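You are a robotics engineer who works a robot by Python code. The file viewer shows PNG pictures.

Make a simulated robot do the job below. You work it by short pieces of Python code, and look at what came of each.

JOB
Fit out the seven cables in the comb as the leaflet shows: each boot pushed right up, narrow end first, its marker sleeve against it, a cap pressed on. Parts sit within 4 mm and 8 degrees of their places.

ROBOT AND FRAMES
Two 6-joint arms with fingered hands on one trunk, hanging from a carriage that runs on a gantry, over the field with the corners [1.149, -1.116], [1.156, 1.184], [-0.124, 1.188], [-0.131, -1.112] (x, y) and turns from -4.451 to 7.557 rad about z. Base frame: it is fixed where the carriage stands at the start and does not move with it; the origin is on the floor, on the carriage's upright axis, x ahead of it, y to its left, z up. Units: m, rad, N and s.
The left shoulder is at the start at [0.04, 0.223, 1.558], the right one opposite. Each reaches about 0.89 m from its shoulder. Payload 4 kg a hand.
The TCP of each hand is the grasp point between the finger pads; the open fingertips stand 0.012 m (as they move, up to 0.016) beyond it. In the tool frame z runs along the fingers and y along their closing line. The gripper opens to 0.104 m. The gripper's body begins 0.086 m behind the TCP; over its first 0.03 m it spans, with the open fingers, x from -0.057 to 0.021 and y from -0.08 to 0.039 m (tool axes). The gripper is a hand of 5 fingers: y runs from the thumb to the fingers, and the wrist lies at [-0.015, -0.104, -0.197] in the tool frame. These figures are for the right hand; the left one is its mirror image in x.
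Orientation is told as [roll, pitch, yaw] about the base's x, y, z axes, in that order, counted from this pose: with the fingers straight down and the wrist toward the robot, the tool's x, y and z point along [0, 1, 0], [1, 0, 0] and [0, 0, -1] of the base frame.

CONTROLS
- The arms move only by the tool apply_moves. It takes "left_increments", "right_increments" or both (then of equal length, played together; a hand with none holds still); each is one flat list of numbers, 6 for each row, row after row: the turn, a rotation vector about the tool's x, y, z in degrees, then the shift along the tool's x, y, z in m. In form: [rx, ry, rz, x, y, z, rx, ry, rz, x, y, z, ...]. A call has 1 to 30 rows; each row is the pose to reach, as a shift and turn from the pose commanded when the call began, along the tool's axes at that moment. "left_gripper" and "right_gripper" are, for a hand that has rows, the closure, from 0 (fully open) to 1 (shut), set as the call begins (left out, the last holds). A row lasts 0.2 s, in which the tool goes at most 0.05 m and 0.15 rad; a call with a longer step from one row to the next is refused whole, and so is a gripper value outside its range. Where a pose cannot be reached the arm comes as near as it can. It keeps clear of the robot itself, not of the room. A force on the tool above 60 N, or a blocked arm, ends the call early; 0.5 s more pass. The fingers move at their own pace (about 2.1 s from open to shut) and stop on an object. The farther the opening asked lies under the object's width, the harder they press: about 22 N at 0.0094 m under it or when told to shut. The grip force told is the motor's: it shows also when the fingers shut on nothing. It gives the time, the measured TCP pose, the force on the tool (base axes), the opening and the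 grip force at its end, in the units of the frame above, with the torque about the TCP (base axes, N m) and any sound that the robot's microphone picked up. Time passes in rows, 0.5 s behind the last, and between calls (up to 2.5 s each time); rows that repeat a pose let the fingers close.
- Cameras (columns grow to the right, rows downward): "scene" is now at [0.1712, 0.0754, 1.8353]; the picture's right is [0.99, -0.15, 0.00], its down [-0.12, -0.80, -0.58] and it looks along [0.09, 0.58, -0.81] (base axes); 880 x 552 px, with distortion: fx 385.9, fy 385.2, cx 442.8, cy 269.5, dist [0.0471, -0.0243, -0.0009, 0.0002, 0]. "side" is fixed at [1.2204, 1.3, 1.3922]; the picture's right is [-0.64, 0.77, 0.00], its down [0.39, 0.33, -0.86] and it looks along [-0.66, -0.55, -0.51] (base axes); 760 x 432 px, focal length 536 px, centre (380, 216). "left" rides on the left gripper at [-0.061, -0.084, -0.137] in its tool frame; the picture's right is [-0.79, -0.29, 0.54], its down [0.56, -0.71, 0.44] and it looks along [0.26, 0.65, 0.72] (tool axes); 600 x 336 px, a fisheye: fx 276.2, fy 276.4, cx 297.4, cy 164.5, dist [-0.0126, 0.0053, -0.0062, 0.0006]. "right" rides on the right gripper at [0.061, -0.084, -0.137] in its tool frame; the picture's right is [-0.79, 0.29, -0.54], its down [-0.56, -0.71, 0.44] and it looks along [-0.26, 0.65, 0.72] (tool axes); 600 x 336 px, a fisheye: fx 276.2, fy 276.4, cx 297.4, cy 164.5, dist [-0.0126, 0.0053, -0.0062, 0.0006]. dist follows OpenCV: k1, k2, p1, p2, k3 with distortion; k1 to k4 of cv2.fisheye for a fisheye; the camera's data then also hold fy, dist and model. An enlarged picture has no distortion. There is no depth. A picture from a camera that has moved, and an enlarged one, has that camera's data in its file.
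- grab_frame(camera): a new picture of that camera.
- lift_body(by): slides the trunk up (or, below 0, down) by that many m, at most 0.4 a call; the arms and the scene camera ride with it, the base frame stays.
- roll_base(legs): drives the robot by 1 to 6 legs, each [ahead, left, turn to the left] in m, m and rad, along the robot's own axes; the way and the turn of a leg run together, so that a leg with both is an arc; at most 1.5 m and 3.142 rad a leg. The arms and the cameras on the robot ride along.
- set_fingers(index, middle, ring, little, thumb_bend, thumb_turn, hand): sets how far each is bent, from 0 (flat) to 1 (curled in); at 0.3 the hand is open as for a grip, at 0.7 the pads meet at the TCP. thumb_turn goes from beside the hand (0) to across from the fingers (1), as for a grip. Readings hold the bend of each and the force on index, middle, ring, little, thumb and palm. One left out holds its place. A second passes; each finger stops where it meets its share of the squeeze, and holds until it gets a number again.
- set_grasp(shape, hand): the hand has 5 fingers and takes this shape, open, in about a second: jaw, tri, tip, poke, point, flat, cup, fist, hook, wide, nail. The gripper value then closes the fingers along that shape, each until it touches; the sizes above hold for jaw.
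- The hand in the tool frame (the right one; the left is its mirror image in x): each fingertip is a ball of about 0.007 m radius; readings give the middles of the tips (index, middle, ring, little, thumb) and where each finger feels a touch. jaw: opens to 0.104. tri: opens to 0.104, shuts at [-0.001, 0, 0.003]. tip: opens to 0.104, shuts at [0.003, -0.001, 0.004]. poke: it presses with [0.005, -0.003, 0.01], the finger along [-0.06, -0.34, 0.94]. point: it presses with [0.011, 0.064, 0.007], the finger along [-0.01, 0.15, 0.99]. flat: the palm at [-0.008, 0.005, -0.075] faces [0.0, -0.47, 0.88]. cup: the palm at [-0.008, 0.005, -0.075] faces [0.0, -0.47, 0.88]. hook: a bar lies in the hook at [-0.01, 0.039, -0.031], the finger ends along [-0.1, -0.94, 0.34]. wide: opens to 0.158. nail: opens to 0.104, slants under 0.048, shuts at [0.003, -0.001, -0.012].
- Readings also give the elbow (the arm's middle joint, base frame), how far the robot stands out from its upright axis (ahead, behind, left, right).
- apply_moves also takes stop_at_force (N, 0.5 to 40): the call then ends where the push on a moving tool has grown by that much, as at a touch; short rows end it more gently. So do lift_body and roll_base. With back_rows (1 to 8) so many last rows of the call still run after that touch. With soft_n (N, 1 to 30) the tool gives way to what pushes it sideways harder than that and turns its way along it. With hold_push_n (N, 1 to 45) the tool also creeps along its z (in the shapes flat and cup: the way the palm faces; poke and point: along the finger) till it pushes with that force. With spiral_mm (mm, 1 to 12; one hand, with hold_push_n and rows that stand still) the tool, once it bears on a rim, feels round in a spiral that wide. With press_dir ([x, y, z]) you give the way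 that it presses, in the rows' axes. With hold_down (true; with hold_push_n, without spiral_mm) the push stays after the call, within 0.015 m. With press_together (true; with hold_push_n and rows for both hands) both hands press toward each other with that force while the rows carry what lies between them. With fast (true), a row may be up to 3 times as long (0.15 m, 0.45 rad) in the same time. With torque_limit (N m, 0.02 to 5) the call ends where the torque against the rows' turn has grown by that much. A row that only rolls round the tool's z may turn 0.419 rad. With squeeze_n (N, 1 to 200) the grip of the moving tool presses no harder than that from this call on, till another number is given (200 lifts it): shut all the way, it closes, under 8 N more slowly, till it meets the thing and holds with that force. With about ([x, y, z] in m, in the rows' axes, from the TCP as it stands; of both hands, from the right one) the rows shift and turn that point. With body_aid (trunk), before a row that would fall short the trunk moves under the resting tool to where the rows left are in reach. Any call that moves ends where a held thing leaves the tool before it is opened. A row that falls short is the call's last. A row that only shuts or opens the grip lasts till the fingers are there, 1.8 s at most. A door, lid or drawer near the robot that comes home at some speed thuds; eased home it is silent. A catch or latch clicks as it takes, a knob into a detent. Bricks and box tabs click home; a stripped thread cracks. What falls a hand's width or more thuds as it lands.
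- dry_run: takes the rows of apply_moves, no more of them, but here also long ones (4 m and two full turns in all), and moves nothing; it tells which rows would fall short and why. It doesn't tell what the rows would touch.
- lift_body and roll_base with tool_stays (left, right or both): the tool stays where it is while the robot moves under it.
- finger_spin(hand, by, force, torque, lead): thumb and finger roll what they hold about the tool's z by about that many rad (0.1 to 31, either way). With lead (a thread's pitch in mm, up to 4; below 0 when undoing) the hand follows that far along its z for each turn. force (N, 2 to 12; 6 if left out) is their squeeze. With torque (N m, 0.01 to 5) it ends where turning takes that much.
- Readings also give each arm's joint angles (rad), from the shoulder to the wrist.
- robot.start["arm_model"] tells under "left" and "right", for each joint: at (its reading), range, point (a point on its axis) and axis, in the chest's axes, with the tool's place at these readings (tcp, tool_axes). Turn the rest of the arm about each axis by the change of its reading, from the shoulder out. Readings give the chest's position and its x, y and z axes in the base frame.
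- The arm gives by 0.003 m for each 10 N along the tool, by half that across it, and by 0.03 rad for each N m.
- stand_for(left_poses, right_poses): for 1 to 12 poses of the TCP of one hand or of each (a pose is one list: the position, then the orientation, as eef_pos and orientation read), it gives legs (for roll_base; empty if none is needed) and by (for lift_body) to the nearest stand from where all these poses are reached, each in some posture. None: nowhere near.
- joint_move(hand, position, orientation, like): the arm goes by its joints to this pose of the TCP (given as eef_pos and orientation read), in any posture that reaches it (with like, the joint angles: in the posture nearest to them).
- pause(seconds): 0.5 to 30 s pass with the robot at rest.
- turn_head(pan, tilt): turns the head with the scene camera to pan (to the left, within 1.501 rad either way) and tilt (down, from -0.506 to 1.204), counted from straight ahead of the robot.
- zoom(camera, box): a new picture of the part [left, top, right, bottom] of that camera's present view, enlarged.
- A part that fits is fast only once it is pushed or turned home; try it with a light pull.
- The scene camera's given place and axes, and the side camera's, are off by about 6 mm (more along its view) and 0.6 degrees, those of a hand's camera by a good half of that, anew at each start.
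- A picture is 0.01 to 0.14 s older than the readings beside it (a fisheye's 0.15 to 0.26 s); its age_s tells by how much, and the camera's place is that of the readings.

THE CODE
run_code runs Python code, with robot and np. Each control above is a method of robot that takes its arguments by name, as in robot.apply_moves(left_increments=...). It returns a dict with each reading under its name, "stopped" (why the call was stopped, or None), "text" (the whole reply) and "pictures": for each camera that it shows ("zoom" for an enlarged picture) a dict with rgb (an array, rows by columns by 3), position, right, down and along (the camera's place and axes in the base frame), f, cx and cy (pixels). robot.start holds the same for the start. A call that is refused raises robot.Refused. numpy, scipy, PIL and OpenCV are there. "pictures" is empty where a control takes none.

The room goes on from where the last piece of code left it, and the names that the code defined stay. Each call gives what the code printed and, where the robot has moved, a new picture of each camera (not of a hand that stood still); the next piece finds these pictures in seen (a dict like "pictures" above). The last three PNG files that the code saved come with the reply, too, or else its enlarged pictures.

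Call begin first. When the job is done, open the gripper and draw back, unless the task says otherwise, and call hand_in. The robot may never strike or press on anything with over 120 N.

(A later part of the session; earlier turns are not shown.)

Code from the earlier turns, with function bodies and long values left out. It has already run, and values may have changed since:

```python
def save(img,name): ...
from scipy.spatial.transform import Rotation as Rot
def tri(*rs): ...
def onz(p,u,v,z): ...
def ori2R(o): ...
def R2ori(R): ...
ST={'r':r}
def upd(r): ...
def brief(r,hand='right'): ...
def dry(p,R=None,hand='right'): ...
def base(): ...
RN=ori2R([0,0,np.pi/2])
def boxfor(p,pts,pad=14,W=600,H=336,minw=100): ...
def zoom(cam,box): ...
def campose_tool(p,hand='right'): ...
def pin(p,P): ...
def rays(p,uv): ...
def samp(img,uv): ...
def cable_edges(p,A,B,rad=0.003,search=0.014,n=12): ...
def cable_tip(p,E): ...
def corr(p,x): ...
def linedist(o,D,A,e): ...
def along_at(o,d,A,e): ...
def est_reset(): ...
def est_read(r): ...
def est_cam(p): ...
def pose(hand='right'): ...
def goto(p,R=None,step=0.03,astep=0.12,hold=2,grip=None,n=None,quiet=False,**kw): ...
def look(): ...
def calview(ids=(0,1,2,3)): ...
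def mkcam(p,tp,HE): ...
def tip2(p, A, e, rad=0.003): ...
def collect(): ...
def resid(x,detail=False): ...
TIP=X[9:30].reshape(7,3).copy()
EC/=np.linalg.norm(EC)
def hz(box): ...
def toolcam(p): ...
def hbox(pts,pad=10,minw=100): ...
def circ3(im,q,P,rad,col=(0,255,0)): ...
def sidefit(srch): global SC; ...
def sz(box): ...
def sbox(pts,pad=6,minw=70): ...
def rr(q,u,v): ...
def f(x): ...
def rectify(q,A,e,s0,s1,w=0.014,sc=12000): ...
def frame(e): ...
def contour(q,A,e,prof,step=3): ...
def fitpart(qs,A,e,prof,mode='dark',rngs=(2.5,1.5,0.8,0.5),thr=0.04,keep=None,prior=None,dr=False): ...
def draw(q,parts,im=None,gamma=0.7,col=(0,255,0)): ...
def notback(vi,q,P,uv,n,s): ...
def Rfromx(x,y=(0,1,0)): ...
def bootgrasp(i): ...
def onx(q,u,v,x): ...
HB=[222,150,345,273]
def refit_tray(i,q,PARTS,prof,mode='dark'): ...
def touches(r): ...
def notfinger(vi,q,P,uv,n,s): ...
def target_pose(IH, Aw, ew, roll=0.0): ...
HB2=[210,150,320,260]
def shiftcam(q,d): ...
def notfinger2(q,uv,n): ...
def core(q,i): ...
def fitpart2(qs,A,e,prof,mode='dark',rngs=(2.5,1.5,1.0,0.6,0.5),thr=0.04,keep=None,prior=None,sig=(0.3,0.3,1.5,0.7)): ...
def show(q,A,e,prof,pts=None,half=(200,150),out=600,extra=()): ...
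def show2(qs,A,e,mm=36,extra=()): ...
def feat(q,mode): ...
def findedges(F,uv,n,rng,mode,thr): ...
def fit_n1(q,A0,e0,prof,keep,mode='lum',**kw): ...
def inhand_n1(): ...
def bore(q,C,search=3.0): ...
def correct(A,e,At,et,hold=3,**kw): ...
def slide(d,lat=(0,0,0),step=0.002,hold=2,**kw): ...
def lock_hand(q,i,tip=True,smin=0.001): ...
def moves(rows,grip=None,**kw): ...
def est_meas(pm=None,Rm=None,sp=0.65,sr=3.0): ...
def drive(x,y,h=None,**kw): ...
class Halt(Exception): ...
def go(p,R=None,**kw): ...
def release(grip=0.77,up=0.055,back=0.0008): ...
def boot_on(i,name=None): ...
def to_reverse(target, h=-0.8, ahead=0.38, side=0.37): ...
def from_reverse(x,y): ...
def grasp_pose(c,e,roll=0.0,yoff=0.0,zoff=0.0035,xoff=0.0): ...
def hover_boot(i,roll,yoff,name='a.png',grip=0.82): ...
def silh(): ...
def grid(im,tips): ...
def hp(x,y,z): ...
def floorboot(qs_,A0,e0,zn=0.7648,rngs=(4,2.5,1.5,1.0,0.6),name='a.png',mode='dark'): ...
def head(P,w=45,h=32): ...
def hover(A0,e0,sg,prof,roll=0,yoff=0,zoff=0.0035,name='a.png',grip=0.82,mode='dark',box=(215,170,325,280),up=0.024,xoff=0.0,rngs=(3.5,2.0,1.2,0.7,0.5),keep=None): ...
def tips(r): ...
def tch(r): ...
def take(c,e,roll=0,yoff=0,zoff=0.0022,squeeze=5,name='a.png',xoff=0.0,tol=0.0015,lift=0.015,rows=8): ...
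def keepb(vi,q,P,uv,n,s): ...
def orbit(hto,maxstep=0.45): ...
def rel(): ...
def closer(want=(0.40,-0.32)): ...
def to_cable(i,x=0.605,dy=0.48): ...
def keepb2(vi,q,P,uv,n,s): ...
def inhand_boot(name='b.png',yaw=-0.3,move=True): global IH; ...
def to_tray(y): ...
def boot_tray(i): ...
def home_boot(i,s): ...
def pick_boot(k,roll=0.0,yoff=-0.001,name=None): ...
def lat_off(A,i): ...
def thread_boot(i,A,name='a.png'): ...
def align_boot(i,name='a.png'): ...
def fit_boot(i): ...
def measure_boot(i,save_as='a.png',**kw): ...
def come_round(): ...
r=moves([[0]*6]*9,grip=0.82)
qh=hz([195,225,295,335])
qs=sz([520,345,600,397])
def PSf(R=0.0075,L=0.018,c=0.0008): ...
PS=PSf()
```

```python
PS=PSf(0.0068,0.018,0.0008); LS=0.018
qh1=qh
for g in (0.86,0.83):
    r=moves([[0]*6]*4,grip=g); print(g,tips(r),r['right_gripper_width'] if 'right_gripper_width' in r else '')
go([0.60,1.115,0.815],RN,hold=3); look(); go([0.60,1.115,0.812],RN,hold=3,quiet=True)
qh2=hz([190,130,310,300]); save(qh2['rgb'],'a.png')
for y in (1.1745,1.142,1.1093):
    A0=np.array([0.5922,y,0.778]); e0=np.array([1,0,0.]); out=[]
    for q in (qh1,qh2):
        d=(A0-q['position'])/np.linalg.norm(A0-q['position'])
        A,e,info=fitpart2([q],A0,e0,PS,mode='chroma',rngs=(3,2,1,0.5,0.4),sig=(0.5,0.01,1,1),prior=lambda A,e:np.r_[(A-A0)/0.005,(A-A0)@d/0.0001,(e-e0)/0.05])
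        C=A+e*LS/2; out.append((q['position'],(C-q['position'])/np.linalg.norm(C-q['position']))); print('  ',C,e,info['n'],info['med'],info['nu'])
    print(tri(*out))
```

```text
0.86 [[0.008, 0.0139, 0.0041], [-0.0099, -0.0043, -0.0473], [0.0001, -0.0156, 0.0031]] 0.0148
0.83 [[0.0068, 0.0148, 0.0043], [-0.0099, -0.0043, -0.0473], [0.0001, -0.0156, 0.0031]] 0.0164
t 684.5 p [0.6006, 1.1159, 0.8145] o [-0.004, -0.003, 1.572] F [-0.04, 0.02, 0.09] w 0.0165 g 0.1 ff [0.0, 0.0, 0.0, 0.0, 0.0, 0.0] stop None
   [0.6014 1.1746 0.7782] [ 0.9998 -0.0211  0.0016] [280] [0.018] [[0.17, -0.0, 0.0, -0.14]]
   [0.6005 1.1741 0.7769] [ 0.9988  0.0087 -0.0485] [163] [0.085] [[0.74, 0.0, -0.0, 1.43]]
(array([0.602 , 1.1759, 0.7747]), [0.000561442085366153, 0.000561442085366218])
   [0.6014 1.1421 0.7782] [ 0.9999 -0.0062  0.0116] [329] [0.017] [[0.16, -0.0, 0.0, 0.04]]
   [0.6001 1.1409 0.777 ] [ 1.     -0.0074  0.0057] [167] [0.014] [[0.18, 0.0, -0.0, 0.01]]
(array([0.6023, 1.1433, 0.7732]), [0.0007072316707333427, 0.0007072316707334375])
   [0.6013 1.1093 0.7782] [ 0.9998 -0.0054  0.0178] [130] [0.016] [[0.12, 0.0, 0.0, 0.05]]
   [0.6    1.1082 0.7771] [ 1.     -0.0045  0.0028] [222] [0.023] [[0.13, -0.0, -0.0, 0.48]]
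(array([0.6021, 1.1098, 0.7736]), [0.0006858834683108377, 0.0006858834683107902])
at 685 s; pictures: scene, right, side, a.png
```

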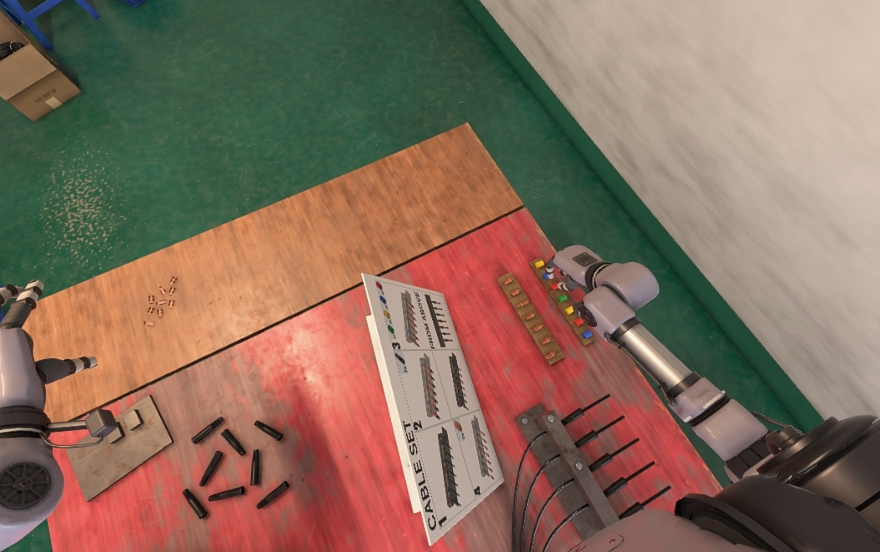

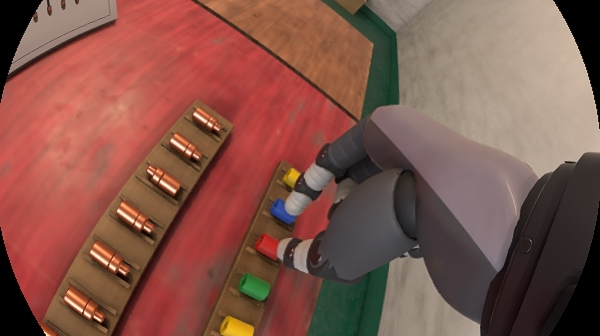

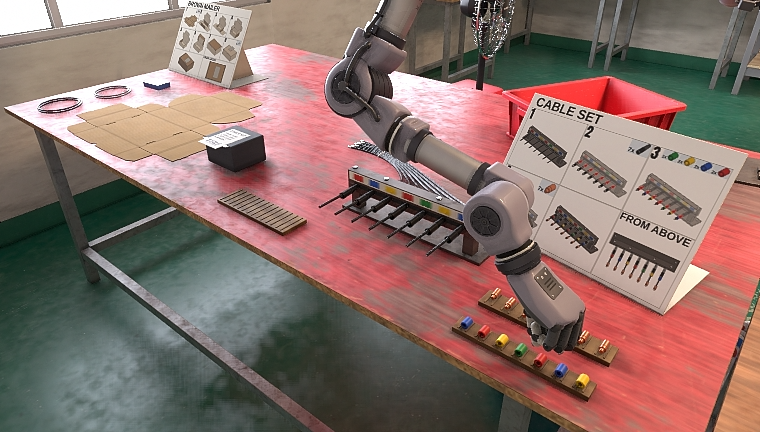

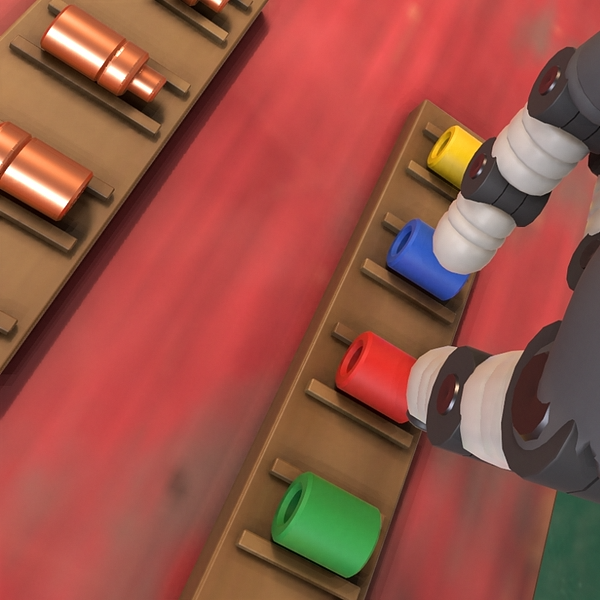

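```python
go([0.69,1.19,0.825],RN,hold=3,quiet=True); look(); go([0.69,1.19,0.822],RN,hold=3)
qh3=hz(hbox([np.array([0.59,1.19,0.777]),np.array([0.61,1.13,0.777])])); save(qh3['rgb'],'a.png')
for y in (1.1745,1.142):
    A0=np.array([0.5922,y,0.777]); e0=np.array([1,0,0.]); out=[]
    for q in (qh1,qh2,qh3):
        if q is qh2 and y>1.16: continue
        d=(A0-q['position'])/np.linalg.norm(A0-q['position'])
        A,e,info=fitpart2([q],A0,e0,PS,mode='chroma',rngs=(3,2,1,0.5,0.4),sig=(0.5,0.01,1,1),prior=lambda A,e:np.r_[(A-A0)/0.005,(A-A0)@d/0.0001,(e-e0)/0.05])
        C=A+e*LS/2; out.append((q['position'],(C-q['position'])/np.linalg.norm(C-q['position']))); print('  ',C,e,info['n'],info['med'],info['nu'])
    print(tri(*out))
```

```text
t 687.9 p [0.6902, 1.1899, 0.8229] o [0.007, -0.001, 1.574] F [-0.17, -0.24, 0.37] w 0.0165 g 0.1 ff [0.0, 0.0, 0.0, 0.0, 0.0, 0.0] stop None
   [0.6016 1.1749 0.7774] [ 0.9998 -0.0214  0.0028] [281] [0.017] [[0.2, -0.0, 0.0, -0.07]]
   [0.6021 1.1747 0.777 ] [ 0.9997 -0.0243  0.0072] [113] [0.024] [[0.08, 0.0, 0.0, -0.09]]
(array([0.602 , 1.1752, 0.7762]), [0.0001737729778373633, 0.00017377297783751844])
   [0.6017 1.1423 0.7773] [ 0.9999 -0.0061  0.0116] [329] [0.017] [[0.19, -0.0, 0.0, 0.12]]
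   [0.6003 1.1413 0.7763] [ 1.     -0.0068  0.0049] [167] [0.019] [[0.21, 0.0, -0.0, 0.07]]
   [0.6022 1.1422 0.7769] [ 1.     -0.0042  0.0055] [138] [0.016] [[0.2, -0.0, 0.0, -0.03]]
(array([0.6019, 1.1429, 0.7741]), [0.0007601929124313987, 0.0006839176728839424, 0.00013334438413751675])
at 688 s; pictures: scene, right, side, a.png
```

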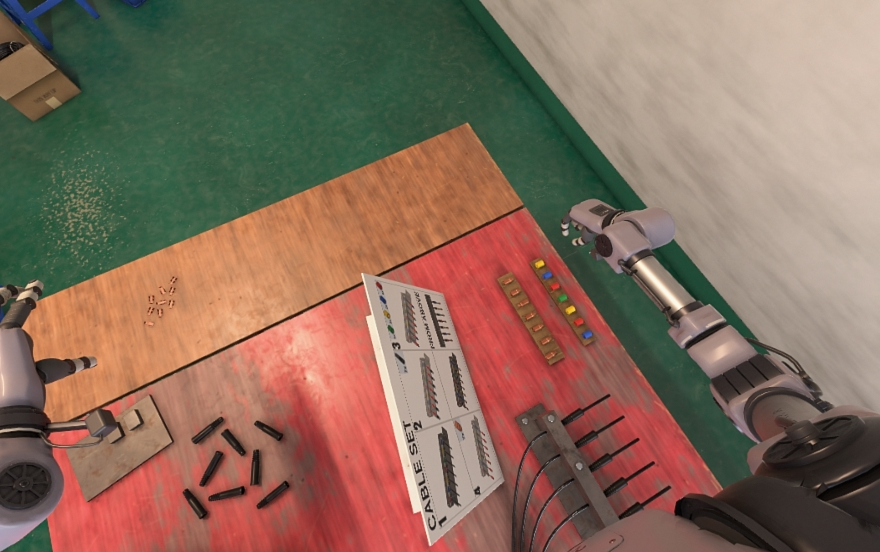

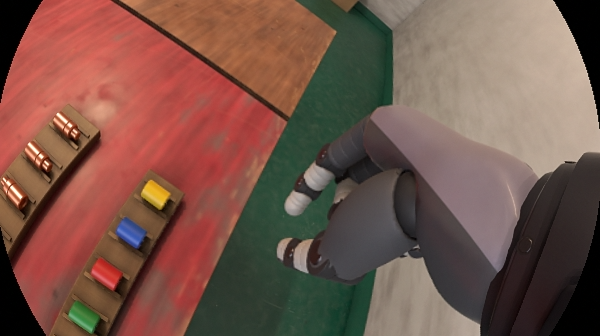

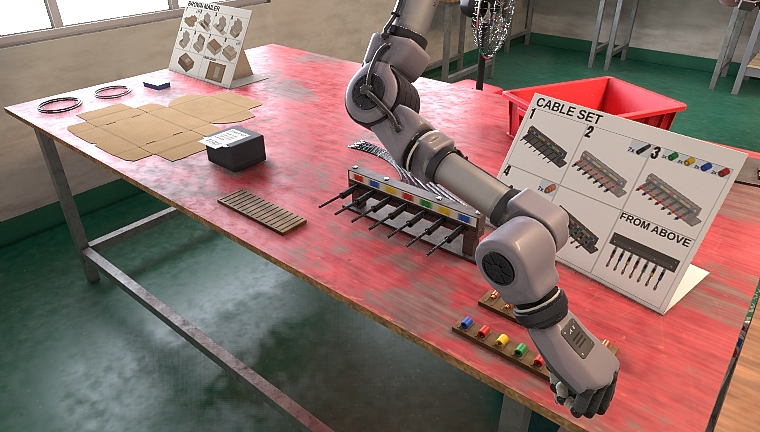

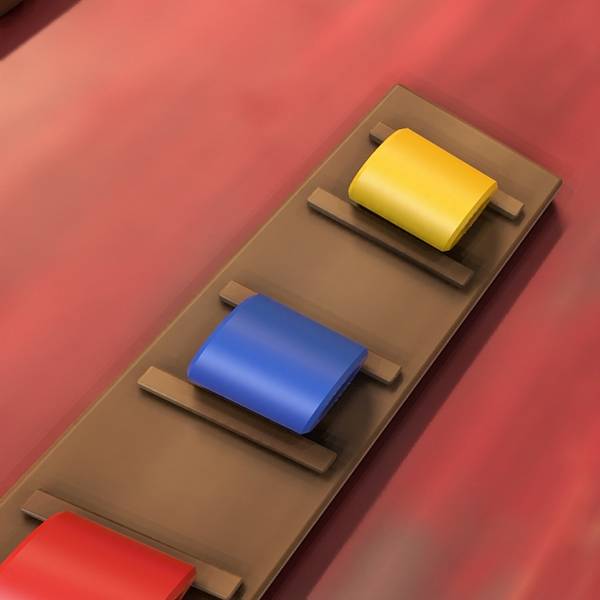

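```python
PS=PSf(0.00695,0.018,0.0008)
BI=np.array([0.007,0.0135,0.0045]); BT=np.array([0.0002,-0.015,0.0032]); PM=(BI+BT)/2; PU=(BI-BT)/np.linalg.norm(BI-BT)
PFR=Rfromx(np.cross(PU,[0,0,1.]),PU)   # pinch frame in tool axes: lead dir, thumb->index, down
def pinch_pose(c,e,dz=0.0018,dy=0.0,tilt=0.02):
    W=Rfromx(-np.array(e),np.cross([0,0,1.],e)); u=W[:,1]; W=W@Rot.from_rotvec([-tilt,0,0]).as_matrix()
    R=W@PFR.T; return np.array(c)+[0,0,dz]+u*dy-R@PM,R
def fit_tray(q,C0,e0,prof,mode='chroma',rngs=(3,2,1,0.5,0.4),keep=None):
    L=prof[-1,0]; A0=C0-e0*L/2
    A,e,info=fitpart2([q],A0,e0,prof,mode=mode,rngs=rngs,keep=keep,sig=(0.2,0.01,0.1,0.2),prior=lambda A,e:np.r_[(A+e*L/2-C0)/[0.005,0.005,0.0001],(e-e0)/[.05,.05,.002]])
    return A+e*L/2,e,info
SLV=[np.array([0.602,1.1752-0.0327*(6-k),0.776]) for k in range(7)]
P,R=pinch_pose(SLV[6],np.array([1,-0.01,0.])); print(P,R2ori(R),R@BI+P,R@BT+P)
go(P+[0,0,0.045],R,grip=0.82,hold=3); look(); r=go(P+[0,0,0.026],R,hold=3); print(tips(r))
q=hz(HB); C,e,info=fit_tray(q,SLV[6],np.array([1,-0.01,0.]),PS); print(C,e,info)
save(draw(q,[(C-e*LS/2,e,PS)]),'a.png')
```

```text
[0.6057 1.1748 0.7816] [ 0.015  -0.0626  1.3261] [0.6021 1.1899 0.7781] [0.6019 1.1605 0.7775]
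t 689.2 p [0.6059, 1.1748, 0.8259] o [0.014, -0.06, 1.326] F [0.2, -0.13, 0.61] w 0.0182 g 0.0 ff [0.1, 0.1, 0.1, 0.0, 0.0, 0.0] stop None
t 690.1 p [0.6064, 1.1747, 0.8082] o [0.014, -0.06, 1.328] F [-0.11, 0.29, -0.37] w 0.0182 g 0.1 ff [0.0, 0.1, 0.0, 0.0, 0.0, 0.0] stop None
[[0.0077, 0.0166, 0.0035], [-0.0099, -0.0043, -0.0473], [0.0001, -0.0175, 0.003]]
[0.6012 1.1756 0.776 ] [ 0.9999 -0.0145  0.0002] {'n': [111], 'med': [0.06], 'nu': [[-0.02, 0.0, -0.0, -0.02]], 'sd': [0.07, 0.08, 0.1, 2.21, 6.42]}
at 690 s; pictures: scene, right, side, a.png
```

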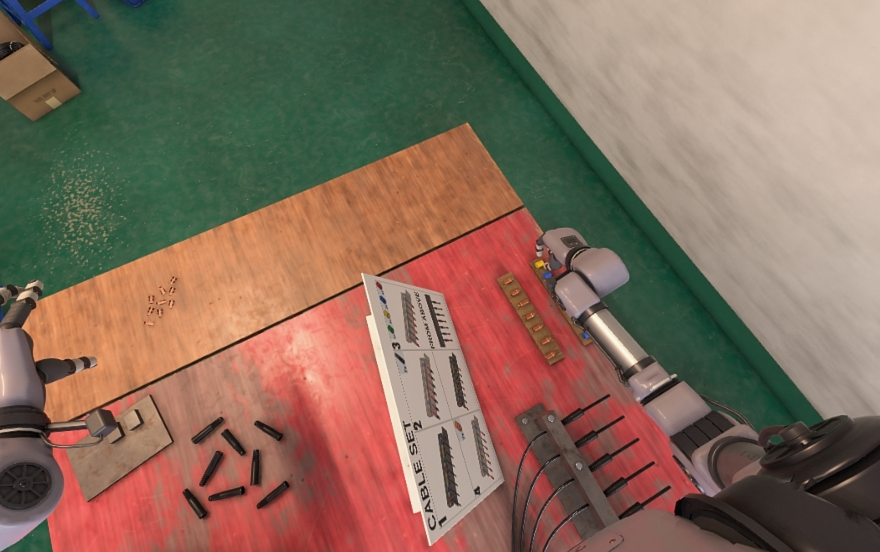

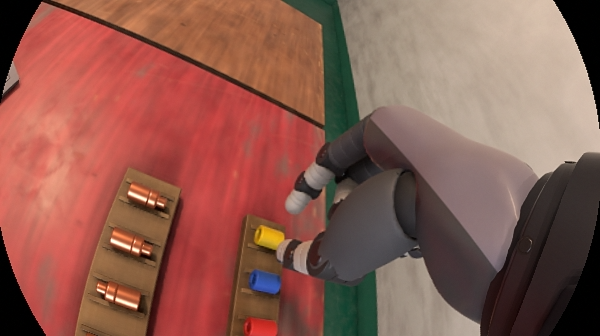

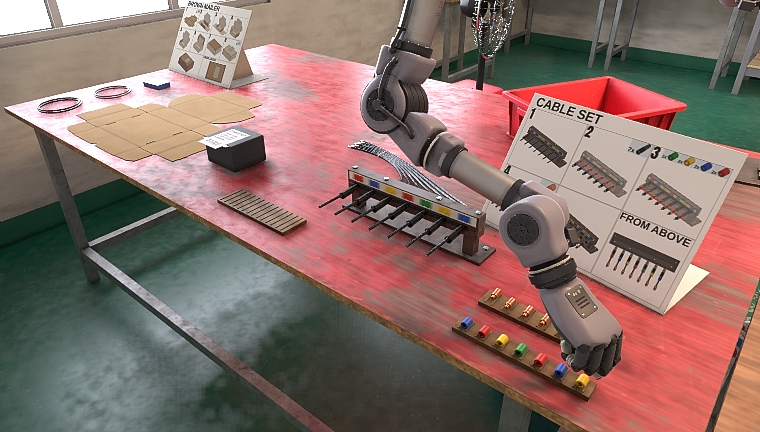

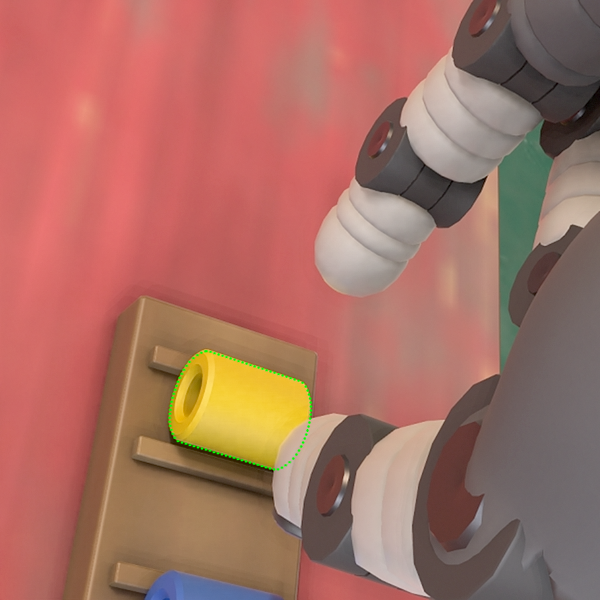

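```python
e=np.array([1,-0.012,0.]); P,R=pinch_pose(C,e,dy=0.001)
go(P+[0,0,0.016],R,hold=1,quiet=True)
r=goto(P,R,step=0.0025,hold=3,stop_at_force=5); print(tch(r),tips(r),P)
q1=hz(HB); q2=sz(sbox([C],minw=70))
save(q1['rgb'],'a.png'); save(q2['rgb'],'b.png')
```

```text
t 693.2 p [0.6059, 1.176, 0.7839] o [0.014, -0.068, 1.329] F [-0.51, -1.24, 4.62] w 0.019 g 0.0 ff [0.0, 0.0, 0.0, 0.0, 0.7, 0.0] stop stopped in row 9 (right hand): the force on the tool changed by as much as was asked; the commanded pose now lies on the row's line, as far along as the tool got
[None, None, [0.0031, -0.0207, 0.012]] [[0.0077, 0.0166, 0.0035], [-0.0099, -0.0043, -0.0473], [-0.0002, -0.0179, 0.0028]] [0.6049 1.1762 0.7816]
at 693 s; pictures: scene, right, side, a.png, b.png
```

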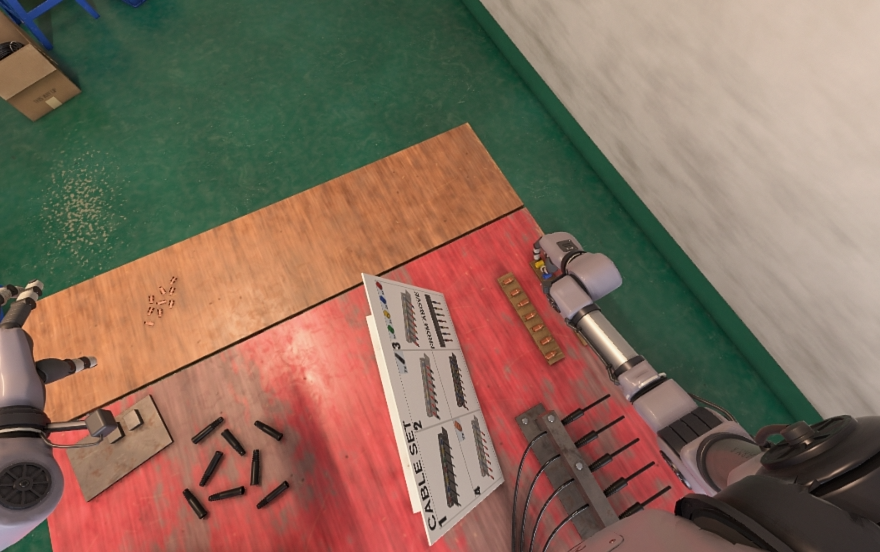

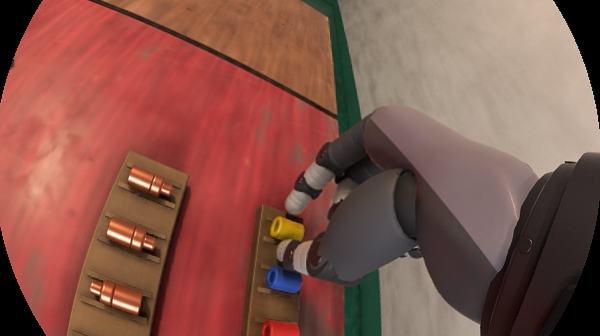

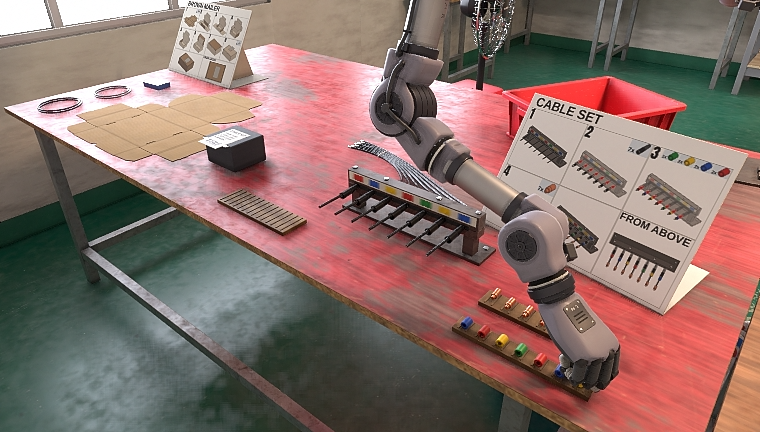

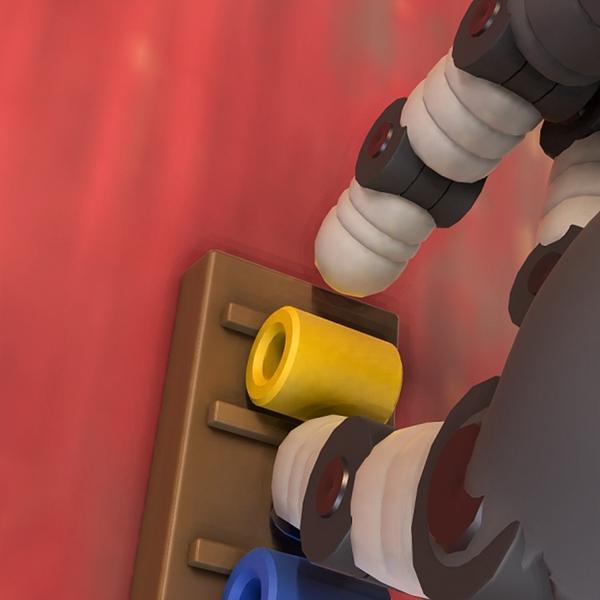

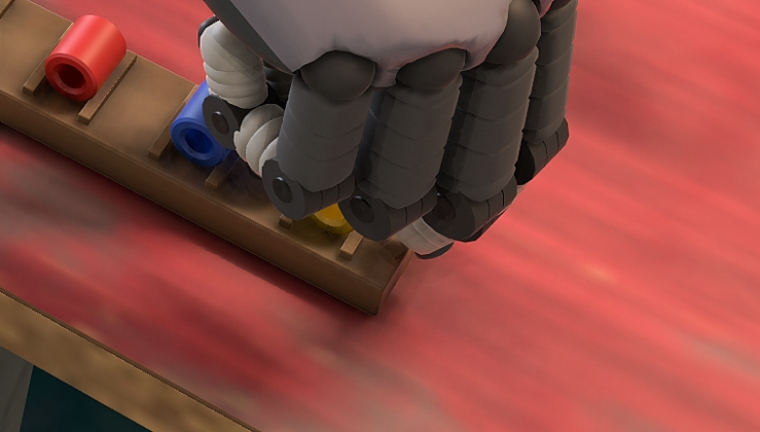

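```python
r=goto(pose()[0]+[0,0,0.0008],hold=3); print(tch(r))
r=moves([[0]*6]*8,grip=1.0,squeeze_n=5); brief(r); print(tips(r),tch(r)); q1=hz(HB)
r=go(pose()[0]+[0,0,0.015],step=0.004,hold=3); print(tips(r),tch(r)); q2=hz(HB)
save(np.hstack([q1['rgb'],q2['rgb']]),'a.png')
```

```text
t 694.1 p [0.6047, 1.1767, 0.7842] o [0.014, -0.068, 1.329] F [-0.14, 0.18, 0.3] w 0.0211 g 0.1 ff [0.0, 0.0, 0.1, 0.0, 0.1, 0.0] stop None
None
t 696.7 p [0.6048, 1.1765, 0.7844] o [0.014, -0.068, 1.329] F [0.08, -0.13, 0.17] w 0.0103 g 4.5 ff [3.9, 0.1, 0.0, 0.0, 4.0, 0.1] stop None
[[0.006, 0.0077, 0.0035], [-0.0099, -0.0018, -0.0566], [-0.0006, -0.0148, 0.0027]] [[0.0051, 0.0028, 0.0055], None, [0.0005, -0.0088, 0.005]]
t 698.2 p [0.6068, 1.1757, 0.7997] o [0.014, -0.068, 1.329] F [-0.21, -0.07, -0.13] w 0.0116 g 5.1 ff [4.0, 0.0, 0.0, 0.1, 3.7, 0.1] stop None
[[0.006, 0.0077, 0.0035], [-0.0099, -0.0018, -0.0566], [-0.0007, -0.0147, 0.0027]] [[0.0053, 0.0029, 0.0051], None, [0.0023, -0.009, 0.0052]]
at 698 s; pictures: scene, right, side, a.png
```

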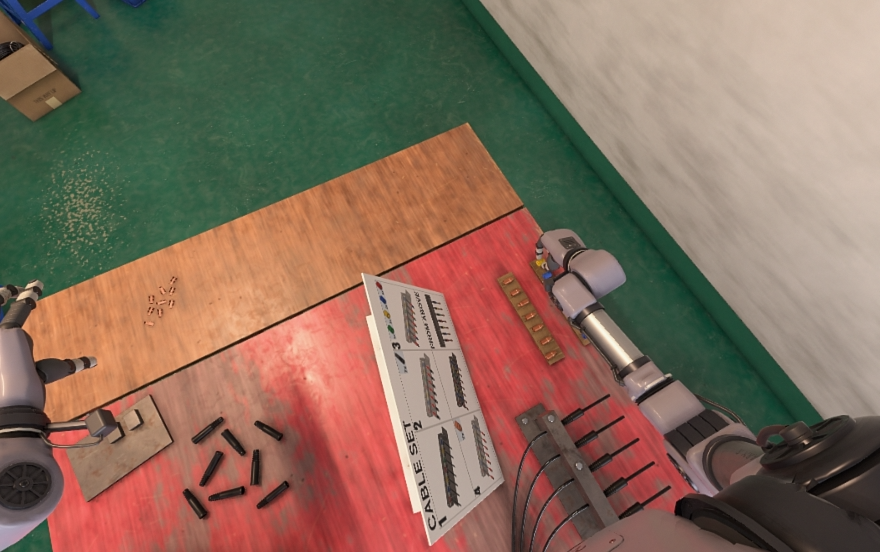

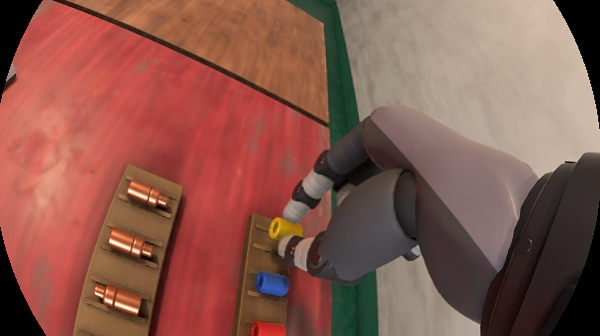

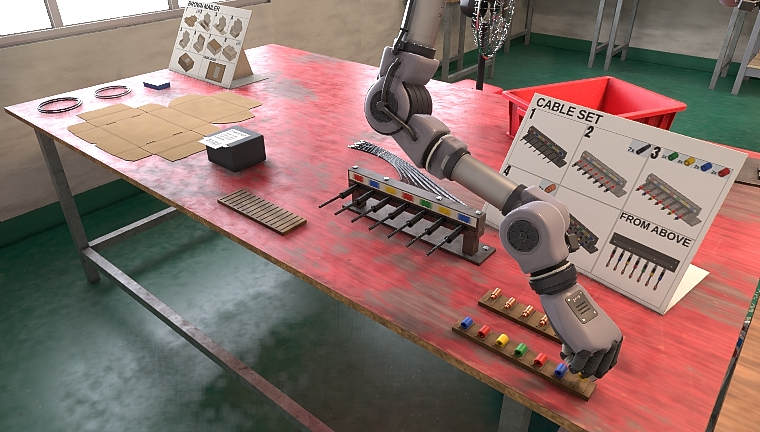

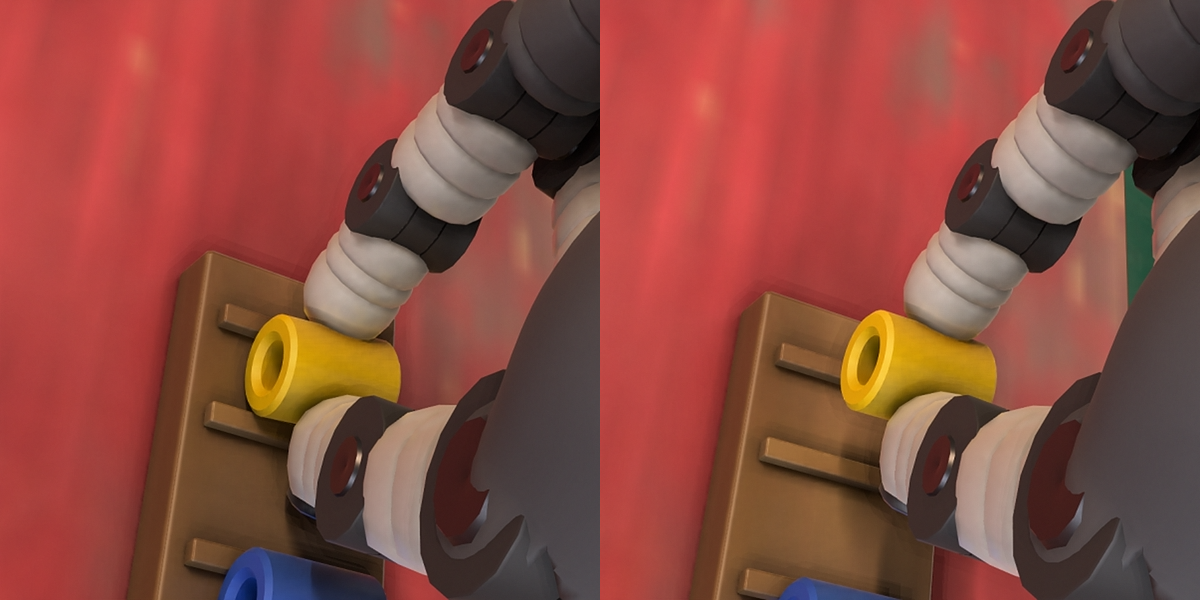

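```python
RS=pose()[1]
go([0.59,1.17,0.825],RS,step=0.01,hold=1,quiet=True)
drive(0.19,TIP[5][1]-0.41,np.pi/2)
r=go([0.58,TIP[5][1],0.838],RS,step=0.015,hold=3); print(tips(r),tch(r)); look()
qh=hz(HB2); qs=sz(sbox([TIP[5]-EC*0.04,TIP[5]+EC*0.06],minw=70))
save(qh['rgb'],'a.png'); save(qs['rgb'],'b.png')
```

```text
Traceback (most recent call last):
  File "code96", line 2, in <module>
    go([0.59,1.17,0.825],RS,step=0.01,hold=1,quiet=True)
    ~~^^^^^^^^^^^^^^^^^^^^^^^^^^^^^^^^^^^^^^^^^^^^^^^^^^
  File "code44", line 5, in go
    if r['stopped'] or r['short']: raise Halt('move ended early')
                                   ^^^^^^^^^^^^^^^^^^^^^^^^^^^^^^
Halt: move ended early
at 700 s; pictures: scene, right, side
```

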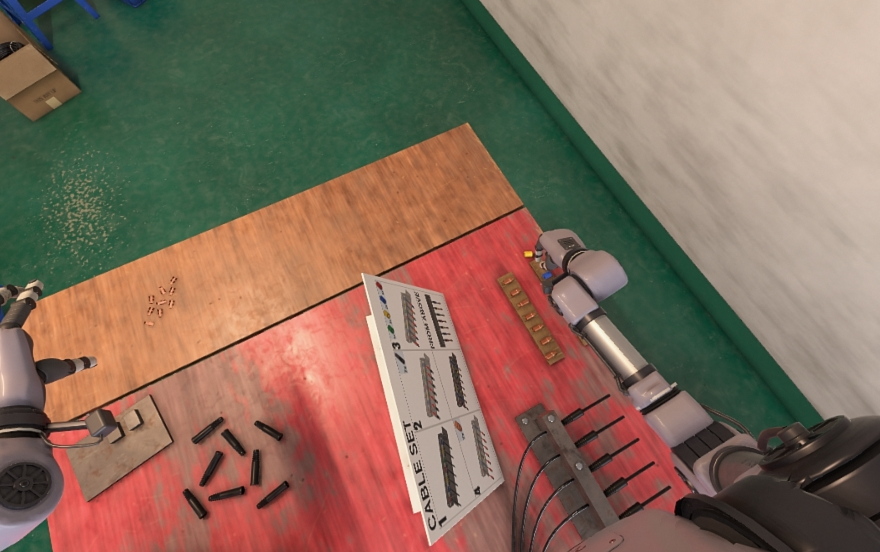

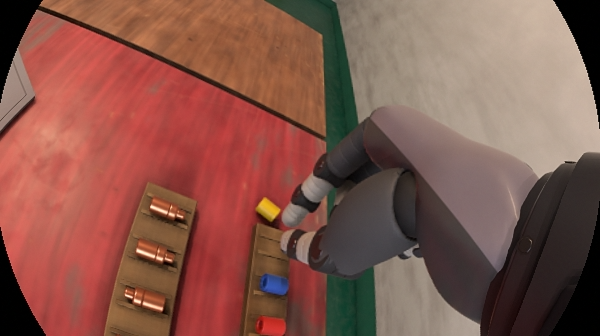

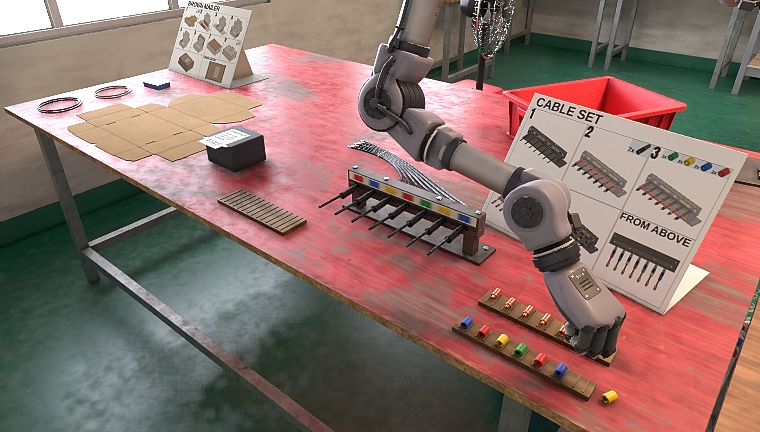

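```python
print(ST['r']['text'][:1500])
qa=sz([560,355,660,425])
r=upd(robot.pause(seconds=1.0))
qb=sz([560,355,660,425])
save(np.vstack([qa['rgb'],qb['rgb']]),'a.png')
save(hz([215,160,325,270])['rgb'],'b.png')
```

```text
time_s: 700.0
left_eef_pos: [-0.1739, 1.3111, 1.1499]
left_orientation: [0.001, -0.701, 1.578]
left_ft_force: [-0.1, 0.4, 0.4]
left_moment: [0.01, 0.03, 0.01]
left_gripper_width: 0.1035
left_grip_force: 0.0
left_shape: jaw
left_bend: [0.3, 0.3, 0.3, 0.3, 0.3, 0.98]
left_finger forces: [0.1, 0.1, 0.0, 0.0, 0.1, 0.0]
left_fingertips: [[-0.0106, 0.057, 0.0035], [0.0094, 0.059, 0.0033], [0.031, 0.0589, -0.0001], [0.0556, 0.0542, -0.0181], [0.0003, -0.0592, 0.0017]]
left_joint angles: [-1.0, 2.171, 0.0, 1.962, -0.735, -1.038, 2.768]
left_elbow: [-0.3186, 0.9834, 1.4863]
right_eef_pos: [0.5889, 1.1704, 0.8257]
right_orientation: [0.014, -0.068, 1.329]
right_ft_force: [-0.4, 0.3, 0.4]
right_moment: [0.02, 0.01, -0.01]
right_gripper_width: 0.0
right_grip_force: 1.9
right_shape: tip
right_bend: [0.7, 0.93, 0.95, 0.96, 0.69, 1.0]
right_finger forces: [0.0, 0.0, 0.0, 0.0, 0.0, 0.0]
right_fingertips: [[0.0062, 0.0041, 0.0047], [-0.009, -0.0036, -0.0465], [-0.0254, -0.007, -0.0559], [-0.0425, -0.01, -0.0621], [0.0008, -0.0085, 0.0025]]
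right_joint angles: [-0.262, 0.314, 0.0, 1.653, 0.051, -0.707, 0.414]
right_elbow: [0.5195, 0.7486, 1.0861]
right joints allow a turn about the tool's z of: [2.793, -2.967]
trunk travel left (down, up): [-0.582, 0.218]
robot x, y, heading: [0.1886, 0.7628, 1.576]
stands out: [0.607, 0.094, 0.585, 0.468]
chest position: [0.1897, 0.7625, 1.4085]
chest axes: [[-0.0042, 1.0, 0.0], [-1.0, -0.0042, 0.0], [0.0, 0.0, 1.0]]
head pan, tilt: [-0.499, 1.201]
stopped in
at 702 s; pictures: scene, side, a.png, b.png
```

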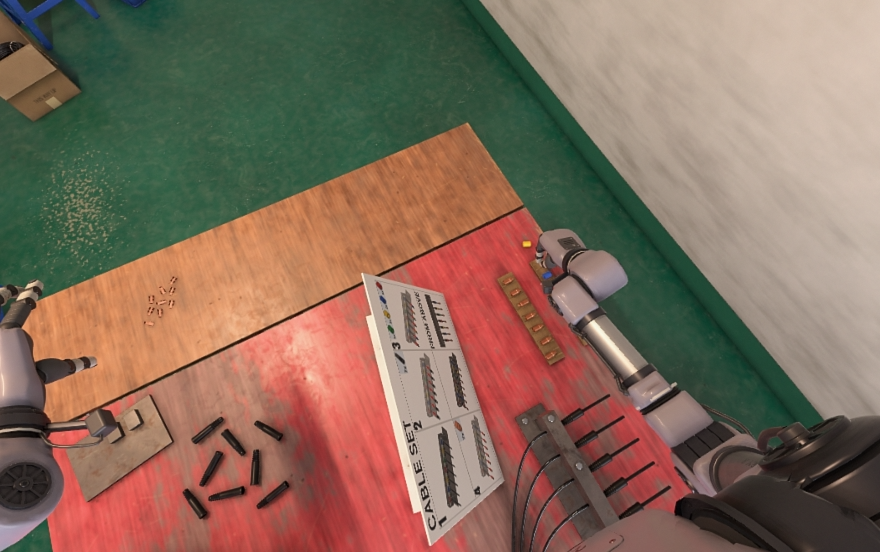

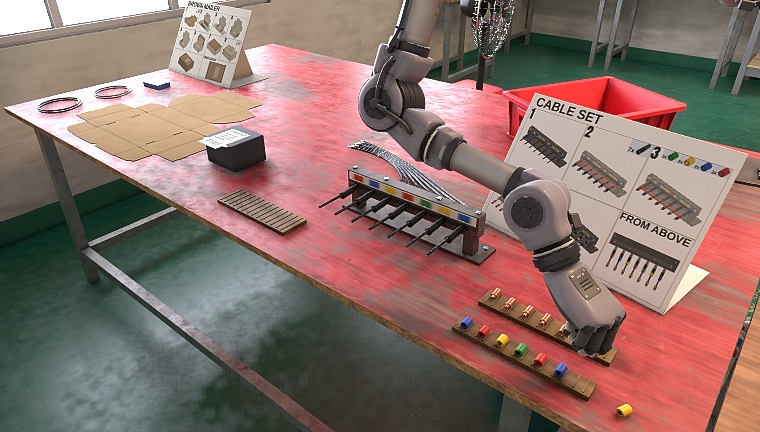

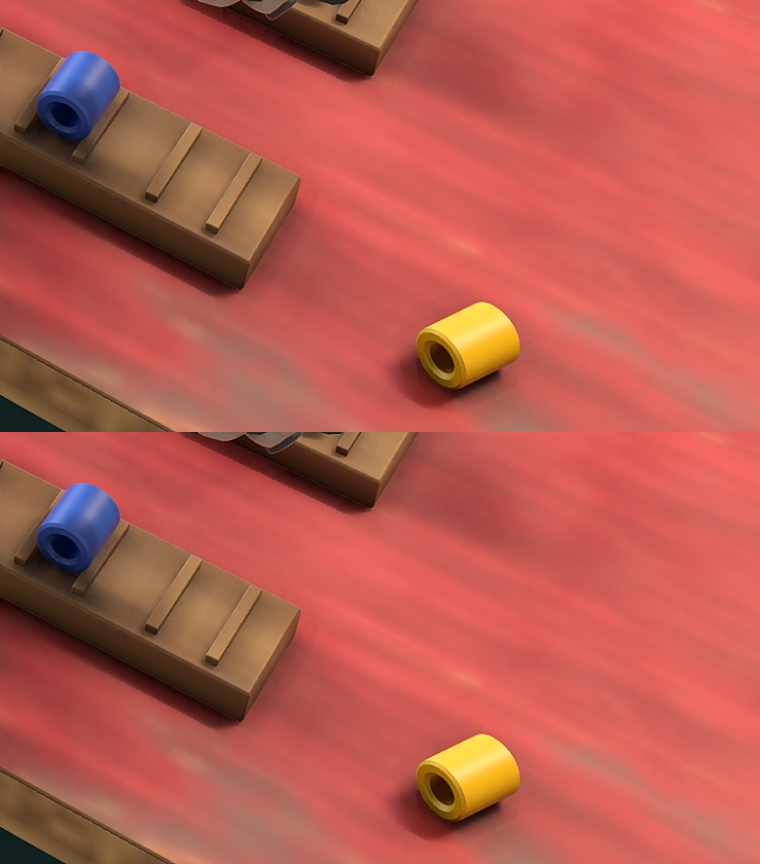

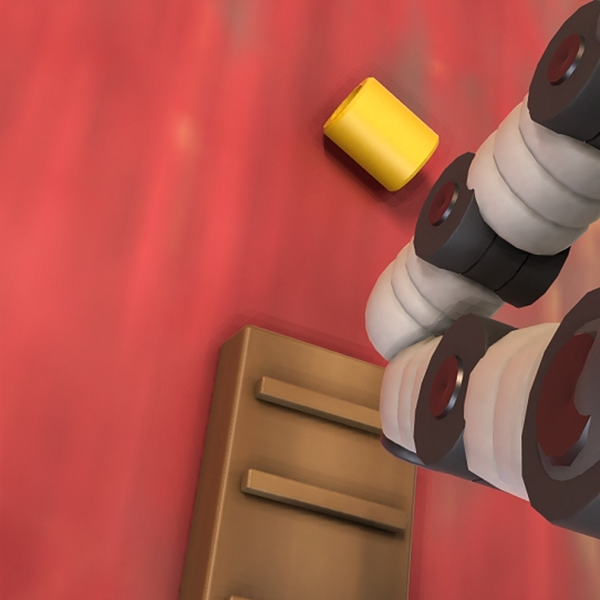

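```python
print(ST['r']['text'][-400:])
go([0.60,1.20,0.86],RN,grip=0.8,hold=1)
r=upd(robot.set_grasp(shape='nail',hand='right')); print(tips(r))
RV=ori2R([0,0,np.pi/2+0.15])
go([0.58,1.20,0.86],RV,hold=1,quiet=True)
ims=[]
for g in (0.70,0.77,0.82,0.87):
    r=moves([[0]*6]*(9 if g==0.7 else 4),grip=g); print(g,r['right_gripper_width'],r['right_fingertips'],r['right_bend'])
    ims.append(sz(sbox([pose()[0]+[0,0,0.02]],minw=80))['rgb'][:,130:630])
    if g==0.82: save(hz([222,130,365,273])['rgb'],'b.png')
save(np.vstack([np.hstack(ims[:2]),np.hstack(ims[2:])]),'a.png')
```

```text
0065, 0.0031]]
right_joint angles: [-0.262, 0.314, 0.0, 1.651, 0.051, -0.707, 0.414]
right_elbow: [0.5195, 0.7486, 1.0861]
trunk travel left (down, up): [-0.582, 0.218]
robot x, y, heading: [0.1886, 0.7628, 1.576]
stands out: [0.607, 0.094, 0.585, 0.468]
chest position: [0.1897, 0.7625, 1.4085]
chest axes: [[-0.0042, 1.0, 0.0], [-1.0, -0.0042, 0.0], [0.0, 0.0, 1.0]]
head pan, tilt: [-0.499, 1.201]
t 703.5 p [0.6004, 1.2008, 0.8599] o [0.002, -0.001, 1.577] F [0.3, 1.0, 0.3] w 0.0216 g 0.1 ff [0.1, 0.0, 0.0, 0.1, 0.0, 0.0] stop None
[[0.0108, 0.0568, 0.0023], [-0.0098, -0.0036, -0.0467], [-0.0002, -0.0582, 0.002]]
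0.7 0.0305 [[0.0077, 0.0221, -0.0119], [-0.0098, -0.0036, -0.0467], [-0.0256, -0.0074, -0.0553], [-0.0421, -0.0089, -0.0625], [0.0011, -0.024, -0.0132]] [0.7, 0.93, 0.95, 0.96, 0.5, 1.0]
0.77 0.0248 [[0.008, 0.0182, -0.0112], [-0.0098, -0.0036, -0.0467], [-0.0265, -0.0074, -0.055], [-0.0416, -0.0094, -0.0615], [0.0013, -0.0192, -0.0126]] [0.71, 0.93, 0.95, 0.96, 0.5, 1.0]
0.82 0.0184 [[0.0075, 0.0152, -0.0118], [-0.0098, -0.0036, -0.0467], [-0.0265, -0.0074, -0.055], [-0.0418, -0.0086, -0.0623], [0.0011, -0.0169, -0.0133]] [0.72, 0.93, 0.95, 0.96, 0.5, 1.0]
0.87 0.0131 [[0.0063, 0.0131, -0.0119], [-0.0098, -0.0036, -0.0467], [-0.0257, -0.0072, -0.0562], [-0.0414, -0.0098, -0.0618], [0.0013, -0.0149, -0.0133]] [0.73, 0.93, 0.95, 0.96, 0.5, 1.0]
at 713 s; pictures: scene, right, side, b.png, a.png
```

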